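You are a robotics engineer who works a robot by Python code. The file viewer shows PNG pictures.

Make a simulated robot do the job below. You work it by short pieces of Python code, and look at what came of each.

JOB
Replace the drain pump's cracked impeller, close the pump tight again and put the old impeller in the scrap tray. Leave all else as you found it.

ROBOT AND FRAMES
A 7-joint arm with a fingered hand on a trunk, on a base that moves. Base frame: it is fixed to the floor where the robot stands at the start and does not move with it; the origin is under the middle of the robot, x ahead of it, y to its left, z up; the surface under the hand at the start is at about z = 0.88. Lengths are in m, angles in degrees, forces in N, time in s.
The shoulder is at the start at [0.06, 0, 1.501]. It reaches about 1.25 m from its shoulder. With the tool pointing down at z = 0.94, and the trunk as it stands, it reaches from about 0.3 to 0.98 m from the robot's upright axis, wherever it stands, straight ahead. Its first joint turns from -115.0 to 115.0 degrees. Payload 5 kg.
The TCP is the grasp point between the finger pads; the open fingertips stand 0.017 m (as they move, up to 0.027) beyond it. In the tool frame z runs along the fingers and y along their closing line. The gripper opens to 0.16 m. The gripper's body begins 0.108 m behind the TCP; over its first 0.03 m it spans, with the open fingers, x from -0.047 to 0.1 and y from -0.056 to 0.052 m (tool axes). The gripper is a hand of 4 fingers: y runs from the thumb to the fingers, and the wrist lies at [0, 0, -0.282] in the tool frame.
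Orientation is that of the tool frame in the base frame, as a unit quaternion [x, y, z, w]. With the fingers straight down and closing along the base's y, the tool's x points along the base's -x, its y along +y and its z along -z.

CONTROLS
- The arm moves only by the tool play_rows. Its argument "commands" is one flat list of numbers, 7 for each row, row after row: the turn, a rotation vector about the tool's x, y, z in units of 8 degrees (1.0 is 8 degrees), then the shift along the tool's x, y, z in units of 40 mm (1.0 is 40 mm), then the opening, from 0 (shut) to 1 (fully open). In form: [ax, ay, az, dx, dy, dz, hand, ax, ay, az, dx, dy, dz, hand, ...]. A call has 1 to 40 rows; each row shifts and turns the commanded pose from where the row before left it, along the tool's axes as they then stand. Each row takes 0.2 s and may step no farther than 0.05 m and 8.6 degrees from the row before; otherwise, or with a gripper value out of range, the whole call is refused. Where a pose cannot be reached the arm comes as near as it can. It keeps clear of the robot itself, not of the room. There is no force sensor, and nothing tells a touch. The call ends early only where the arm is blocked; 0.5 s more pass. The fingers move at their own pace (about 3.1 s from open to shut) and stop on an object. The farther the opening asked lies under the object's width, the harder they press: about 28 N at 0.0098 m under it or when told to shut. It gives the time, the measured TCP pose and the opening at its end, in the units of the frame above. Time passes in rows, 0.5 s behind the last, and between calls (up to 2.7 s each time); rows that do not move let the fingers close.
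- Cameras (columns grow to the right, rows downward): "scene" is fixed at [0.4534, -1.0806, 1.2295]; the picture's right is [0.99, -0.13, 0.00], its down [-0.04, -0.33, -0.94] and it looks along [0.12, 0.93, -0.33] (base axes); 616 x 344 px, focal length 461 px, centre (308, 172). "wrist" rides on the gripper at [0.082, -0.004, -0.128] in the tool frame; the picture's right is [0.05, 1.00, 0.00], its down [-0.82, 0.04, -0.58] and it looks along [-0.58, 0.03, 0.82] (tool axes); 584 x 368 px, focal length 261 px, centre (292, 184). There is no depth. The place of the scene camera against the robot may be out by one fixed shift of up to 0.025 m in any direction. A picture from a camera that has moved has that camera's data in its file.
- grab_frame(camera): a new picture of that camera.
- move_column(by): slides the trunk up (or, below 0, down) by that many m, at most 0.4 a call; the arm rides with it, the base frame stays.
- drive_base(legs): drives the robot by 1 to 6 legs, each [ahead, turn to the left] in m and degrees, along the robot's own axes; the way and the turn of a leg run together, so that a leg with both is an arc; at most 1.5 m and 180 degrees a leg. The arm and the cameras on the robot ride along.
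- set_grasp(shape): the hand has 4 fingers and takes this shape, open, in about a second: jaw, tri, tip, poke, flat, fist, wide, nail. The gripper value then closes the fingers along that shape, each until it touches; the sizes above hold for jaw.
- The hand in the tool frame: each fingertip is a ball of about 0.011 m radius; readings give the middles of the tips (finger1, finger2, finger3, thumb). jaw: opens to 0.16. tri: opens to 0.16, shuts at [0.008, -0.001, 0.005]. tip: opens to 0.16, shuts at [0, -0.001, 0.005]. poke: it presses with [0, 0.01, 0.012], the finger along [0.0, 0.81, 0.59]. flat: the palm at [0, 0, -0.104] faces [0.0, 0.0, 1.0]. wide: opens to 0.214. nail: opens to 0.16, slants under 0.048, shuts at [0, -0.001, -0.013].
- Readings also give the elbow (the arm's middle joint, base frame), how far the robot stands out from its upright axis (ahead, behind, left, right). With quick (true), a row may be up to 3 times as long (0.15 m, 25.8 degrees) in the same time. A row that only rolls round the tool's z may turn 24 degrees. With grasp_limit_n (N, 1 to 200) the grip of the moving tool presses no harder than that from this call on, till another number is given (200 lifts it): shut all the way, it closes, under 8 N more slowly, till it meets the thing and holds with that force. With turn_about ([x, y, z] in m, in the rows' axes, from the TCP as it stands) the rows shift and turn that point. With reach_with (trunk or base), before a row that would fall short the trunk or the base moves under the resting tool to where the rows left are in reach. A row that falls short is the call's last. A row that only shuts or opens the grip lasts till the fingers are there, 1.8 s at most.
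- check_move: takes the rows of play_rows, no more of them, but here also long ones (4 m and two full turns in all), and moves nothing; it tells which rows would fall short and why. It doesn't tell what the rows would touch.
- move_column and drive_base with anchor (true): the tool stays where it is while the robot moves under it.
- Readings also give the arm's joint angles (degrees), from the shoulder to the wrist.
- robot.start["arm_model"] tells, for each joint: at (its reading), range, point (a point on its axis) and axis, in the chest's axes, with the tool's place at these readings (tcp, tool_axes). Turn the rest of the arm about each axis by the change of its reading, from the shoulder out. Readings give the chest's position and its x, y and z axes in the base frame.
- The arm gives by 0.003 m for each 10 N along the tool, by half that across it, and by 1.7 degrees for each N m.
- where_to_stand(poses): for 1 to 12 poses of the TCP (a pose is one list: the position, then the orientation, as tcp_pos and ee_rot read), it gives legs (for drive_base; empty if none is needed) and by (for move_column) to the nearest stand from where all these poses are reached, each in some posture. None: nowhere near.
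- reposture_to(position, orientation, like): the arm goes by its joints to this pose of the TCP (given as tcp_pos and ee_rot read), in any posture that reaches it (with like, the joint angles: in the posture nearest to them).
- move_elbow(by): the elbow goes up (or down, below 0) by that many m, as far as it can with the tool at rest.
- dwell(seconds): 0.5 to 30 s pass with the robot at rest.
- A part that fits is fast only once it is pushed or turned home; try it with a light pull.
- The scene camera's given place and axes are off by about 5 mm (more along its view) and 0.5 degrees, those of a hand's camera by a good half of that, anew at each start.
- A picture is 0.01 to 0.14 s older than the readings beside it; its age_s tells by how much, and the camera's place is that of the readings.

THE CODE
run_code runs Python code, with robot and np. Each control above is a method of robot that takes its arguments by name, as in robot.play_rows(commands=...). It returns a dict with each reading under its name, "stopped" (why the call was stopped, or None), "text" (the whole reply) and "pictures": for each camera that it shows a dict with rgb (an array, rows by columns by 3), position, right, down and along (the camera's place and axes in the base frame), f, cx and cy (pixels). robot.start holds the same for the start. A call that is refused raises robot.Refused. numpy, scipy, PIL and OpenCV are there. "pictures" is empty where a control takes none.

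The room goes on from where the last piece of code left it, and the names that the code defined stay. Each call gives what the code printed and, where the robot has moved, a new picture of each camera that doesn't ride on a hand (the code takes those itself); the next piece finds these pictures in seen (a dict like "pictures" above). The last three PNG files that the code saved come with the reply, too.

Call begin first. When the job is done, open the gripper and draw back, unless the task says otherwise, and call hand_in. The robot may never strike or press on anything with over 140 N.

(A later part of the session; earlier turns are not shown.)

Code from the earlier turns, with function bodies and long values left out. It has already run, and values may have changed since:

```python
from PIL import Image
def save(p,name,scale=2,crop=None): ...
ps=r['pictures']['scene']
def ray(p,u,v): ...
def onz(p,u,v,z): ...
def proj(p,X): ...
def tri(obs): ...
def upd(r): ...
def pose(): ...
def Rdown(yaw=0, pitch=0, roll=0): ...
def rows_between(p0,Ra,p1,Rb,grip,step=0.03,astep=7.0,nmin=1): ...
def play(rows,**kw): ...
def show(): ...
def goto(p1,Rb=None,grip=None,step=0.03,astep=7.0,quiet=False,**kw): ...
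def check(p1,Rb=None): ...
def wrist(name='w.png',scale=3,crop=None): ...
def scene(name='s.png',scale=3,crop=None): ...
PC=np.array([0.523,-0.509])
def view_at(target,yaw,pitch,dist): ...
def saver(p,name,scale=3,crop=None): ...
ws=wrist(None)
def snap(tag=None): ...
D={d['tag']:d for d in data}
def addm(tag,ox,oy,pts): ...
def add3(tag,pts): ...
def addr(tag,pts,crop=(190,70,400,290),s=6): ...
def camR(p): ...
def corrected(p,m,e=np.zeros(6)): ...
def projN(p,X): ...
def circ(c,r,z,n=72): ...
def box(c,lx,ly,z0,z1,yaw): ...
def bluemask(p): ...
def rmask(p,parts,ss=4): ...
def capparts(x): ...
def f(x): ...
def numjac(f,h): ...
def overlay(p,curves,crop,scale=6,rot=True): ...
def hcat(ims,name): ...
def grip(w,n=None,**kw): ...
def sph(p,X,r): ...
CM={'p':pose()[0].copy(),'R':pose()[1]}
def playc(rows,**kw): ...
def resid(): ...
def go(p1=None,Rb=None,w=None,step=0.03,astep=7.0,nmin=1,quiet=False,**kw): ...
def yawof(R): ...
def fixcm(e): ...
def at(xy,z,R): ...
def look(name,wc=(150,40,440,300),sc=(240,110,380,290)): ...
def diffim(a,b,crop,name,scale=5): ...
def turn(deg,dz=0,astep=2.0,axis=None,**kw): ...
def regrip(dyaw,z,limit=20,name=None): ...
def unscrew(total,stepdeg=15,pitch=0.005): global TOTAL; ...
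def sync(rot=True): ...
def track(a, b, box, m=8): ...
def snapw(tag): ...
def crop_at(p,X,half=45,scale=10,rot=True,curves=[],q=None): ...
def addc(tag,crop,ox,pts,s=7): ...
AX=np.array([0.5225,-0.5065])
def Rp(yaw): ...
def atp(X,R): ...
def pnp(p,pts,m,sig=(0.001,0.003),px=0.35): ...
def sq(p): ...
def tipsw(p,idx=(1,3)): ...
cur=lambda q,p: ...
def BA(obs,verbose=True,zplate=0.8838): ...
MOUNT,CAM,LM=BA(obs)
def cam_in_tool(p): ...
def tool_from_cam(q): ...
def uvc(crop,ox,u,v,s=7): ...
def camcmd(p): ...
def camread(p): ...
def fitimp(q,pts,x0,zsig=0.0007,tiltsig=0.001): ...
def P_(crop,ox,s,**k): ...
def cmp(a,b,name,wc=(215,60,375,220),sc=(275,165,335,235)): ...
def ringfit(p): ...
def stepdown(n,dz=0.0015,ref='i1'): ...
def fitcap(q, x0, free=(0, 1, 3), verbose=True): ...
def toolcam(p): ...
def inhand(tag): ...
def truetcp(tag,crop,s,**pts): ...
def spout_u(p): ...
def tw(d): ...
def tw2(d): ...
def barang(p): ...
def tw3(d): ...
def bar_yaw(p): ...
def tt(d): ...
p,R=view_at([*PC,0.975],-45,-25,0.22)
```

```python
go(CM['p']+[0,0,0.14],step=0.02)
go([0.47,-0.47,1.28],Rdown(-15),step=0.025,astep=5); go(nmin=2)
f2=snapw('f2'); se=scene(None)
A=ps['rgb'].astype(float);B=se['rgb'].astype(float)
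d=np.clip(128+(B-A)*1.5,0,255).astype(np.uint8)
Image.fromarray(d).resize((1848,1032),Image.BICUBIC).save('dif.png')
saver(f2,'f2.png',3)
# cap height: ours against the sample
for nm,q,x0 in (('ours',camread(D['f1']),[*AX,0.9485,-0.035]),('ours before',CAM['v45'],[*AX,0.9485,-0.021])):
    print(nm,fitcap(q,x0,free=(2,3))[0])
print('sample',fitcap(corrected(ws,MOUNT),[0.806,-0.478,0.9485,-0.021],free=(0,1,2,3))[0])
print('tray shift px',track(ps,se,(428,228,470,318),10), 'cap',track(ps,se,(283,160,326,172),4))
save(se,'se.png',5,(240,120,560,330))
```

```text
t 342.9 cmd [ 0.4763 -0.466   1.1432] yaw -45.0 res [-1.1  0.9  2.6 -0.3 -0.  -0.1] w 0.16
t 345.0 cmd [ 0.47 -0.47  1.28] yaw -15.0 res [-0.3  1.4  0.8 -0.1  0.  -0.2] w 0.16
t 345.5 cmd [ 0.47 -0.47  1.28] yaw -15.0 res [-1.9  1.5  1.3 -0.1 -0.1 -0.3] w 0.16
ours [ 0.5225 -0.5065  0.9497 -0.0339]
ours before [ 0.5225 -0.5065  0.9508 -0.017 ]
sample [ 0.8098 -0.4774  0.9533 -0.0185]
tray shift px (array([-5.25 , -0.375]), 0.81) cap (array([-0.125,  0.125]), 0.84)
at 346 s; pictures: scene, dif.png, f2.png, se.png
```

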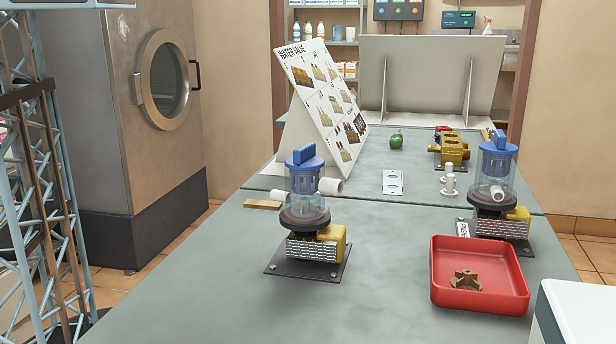

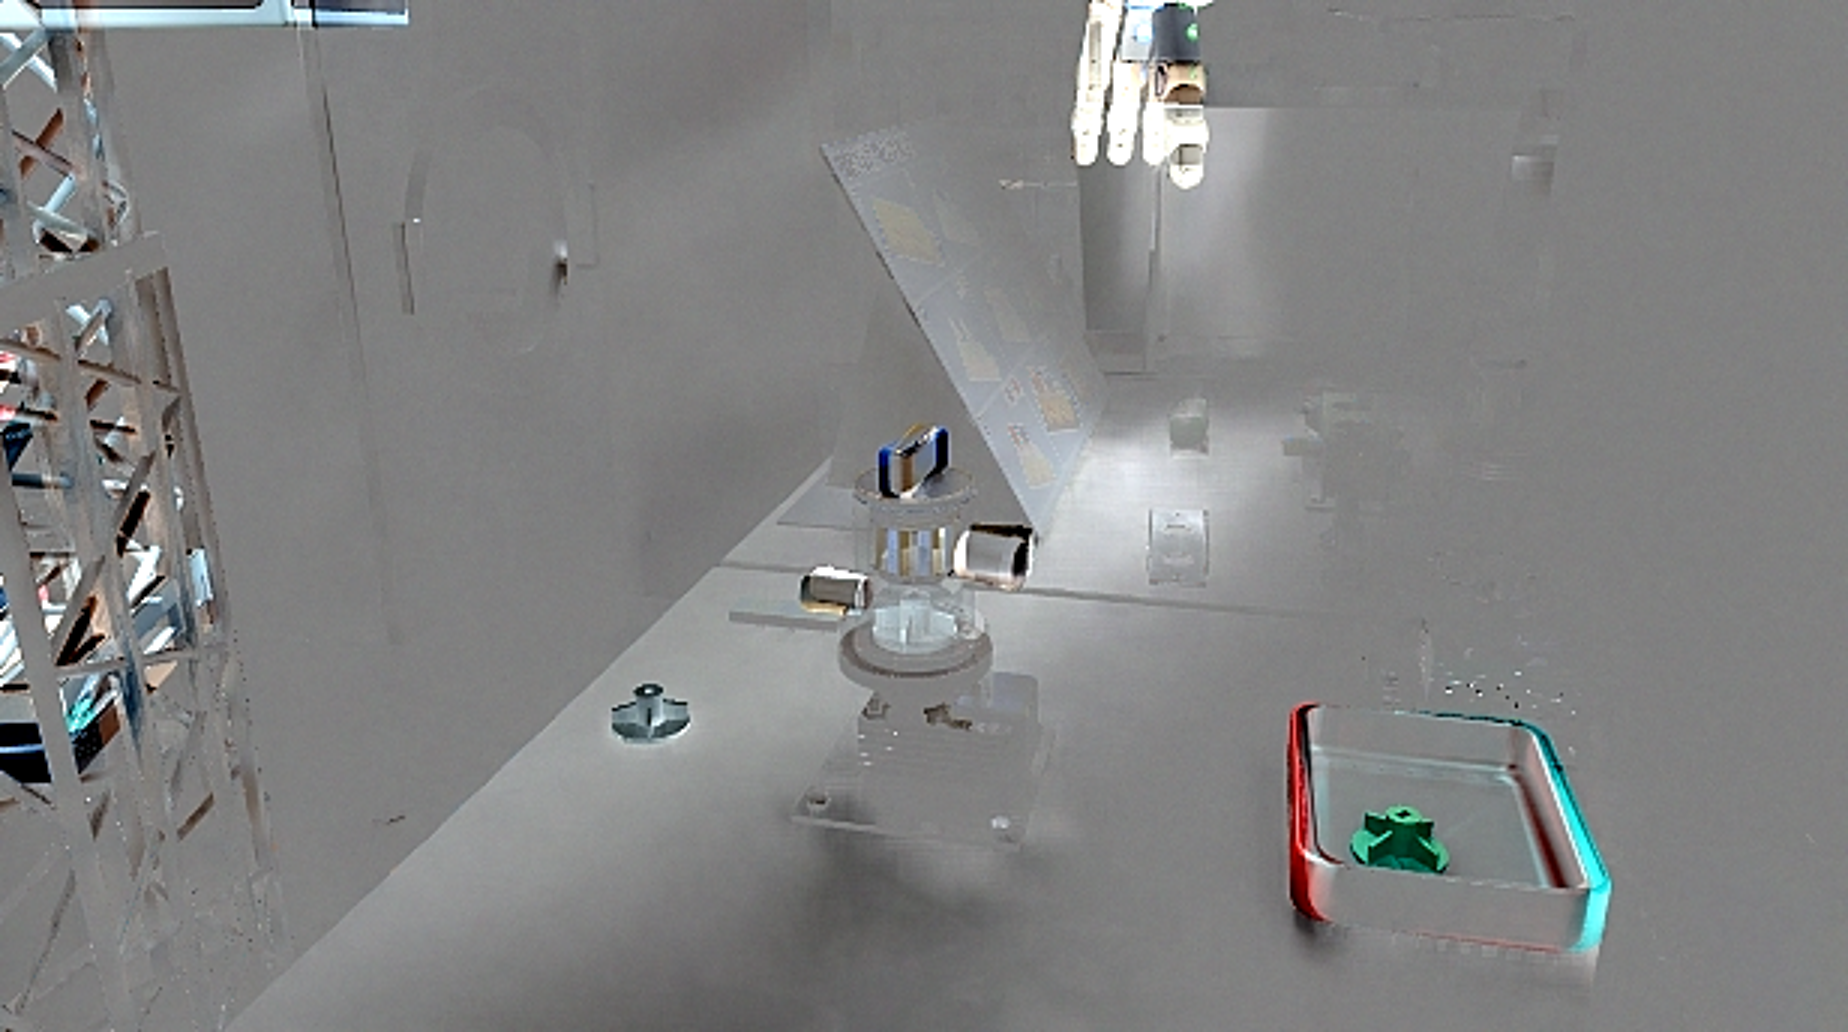

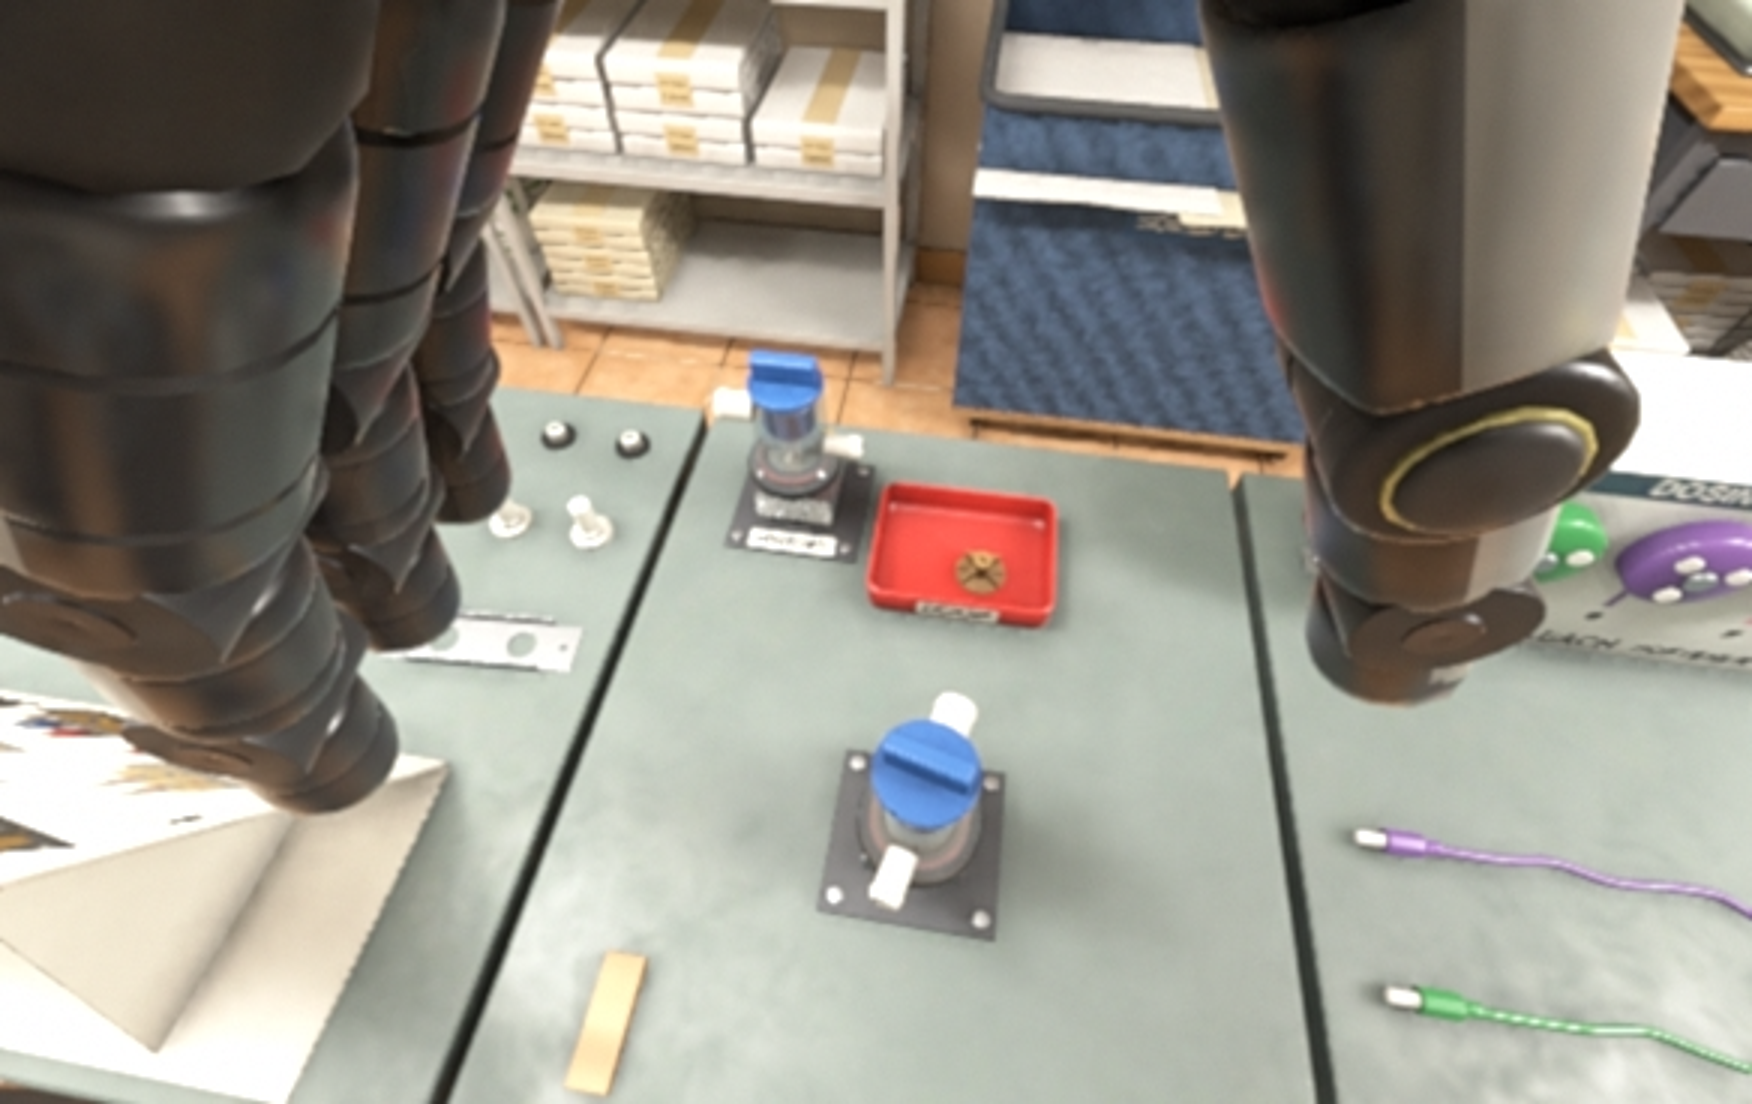

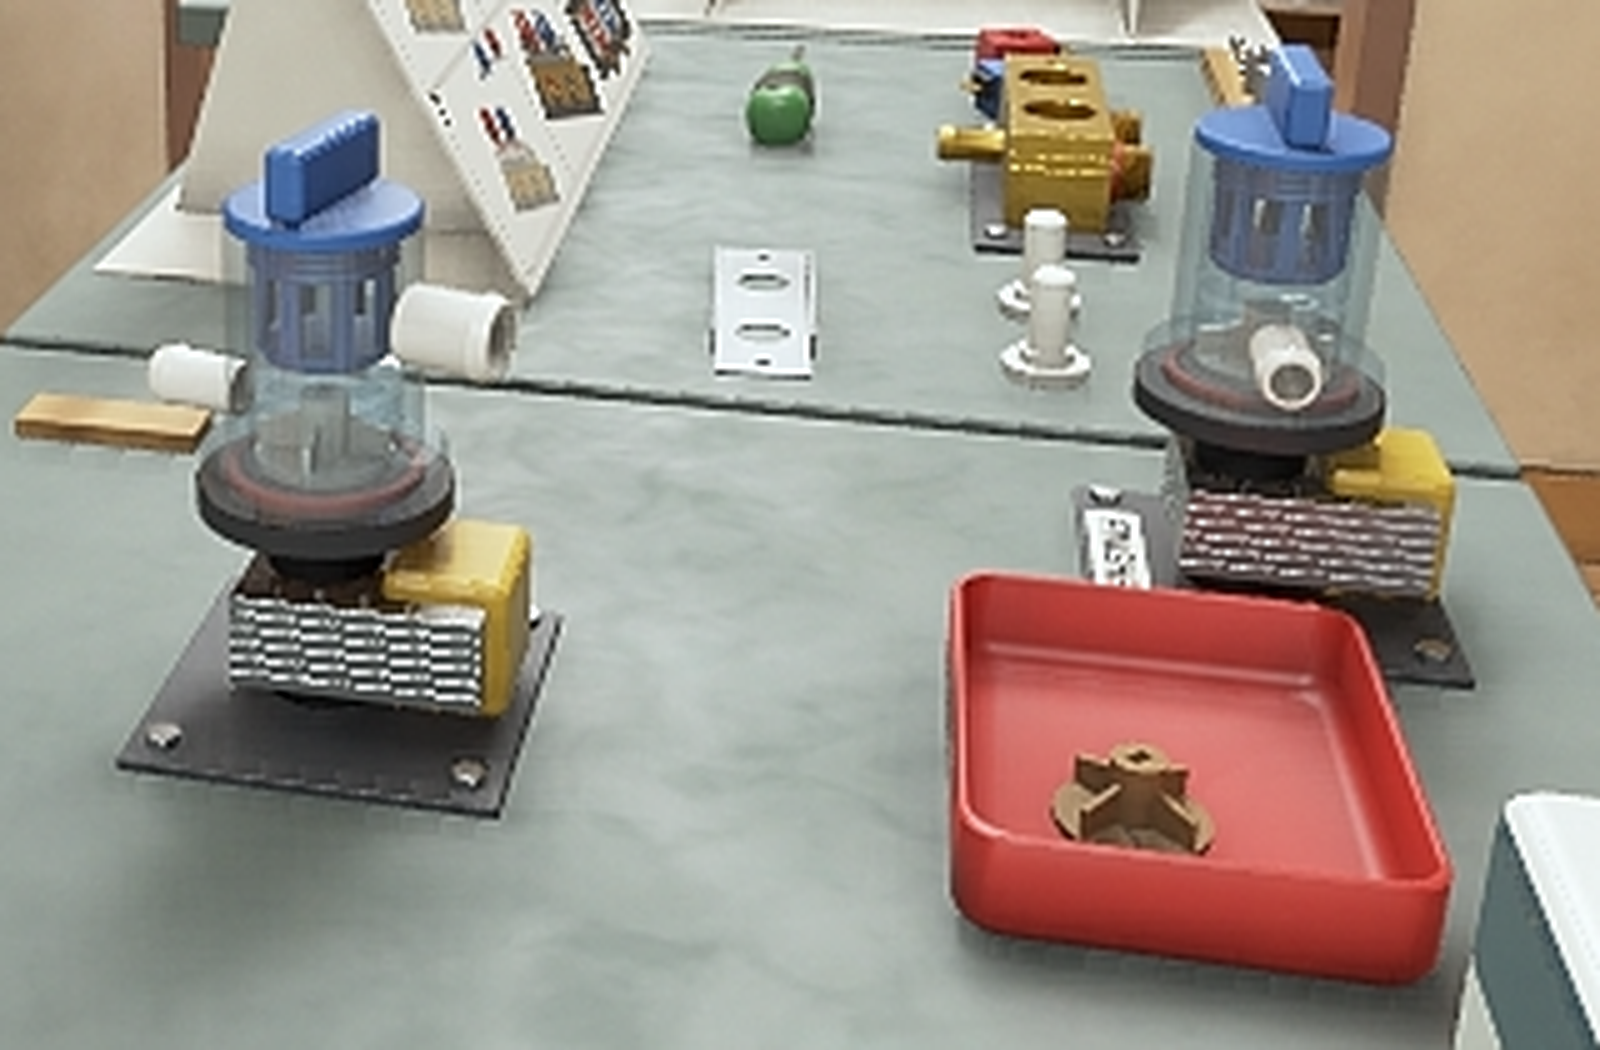

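Request:
hand_in()

```text
Handed in.
```

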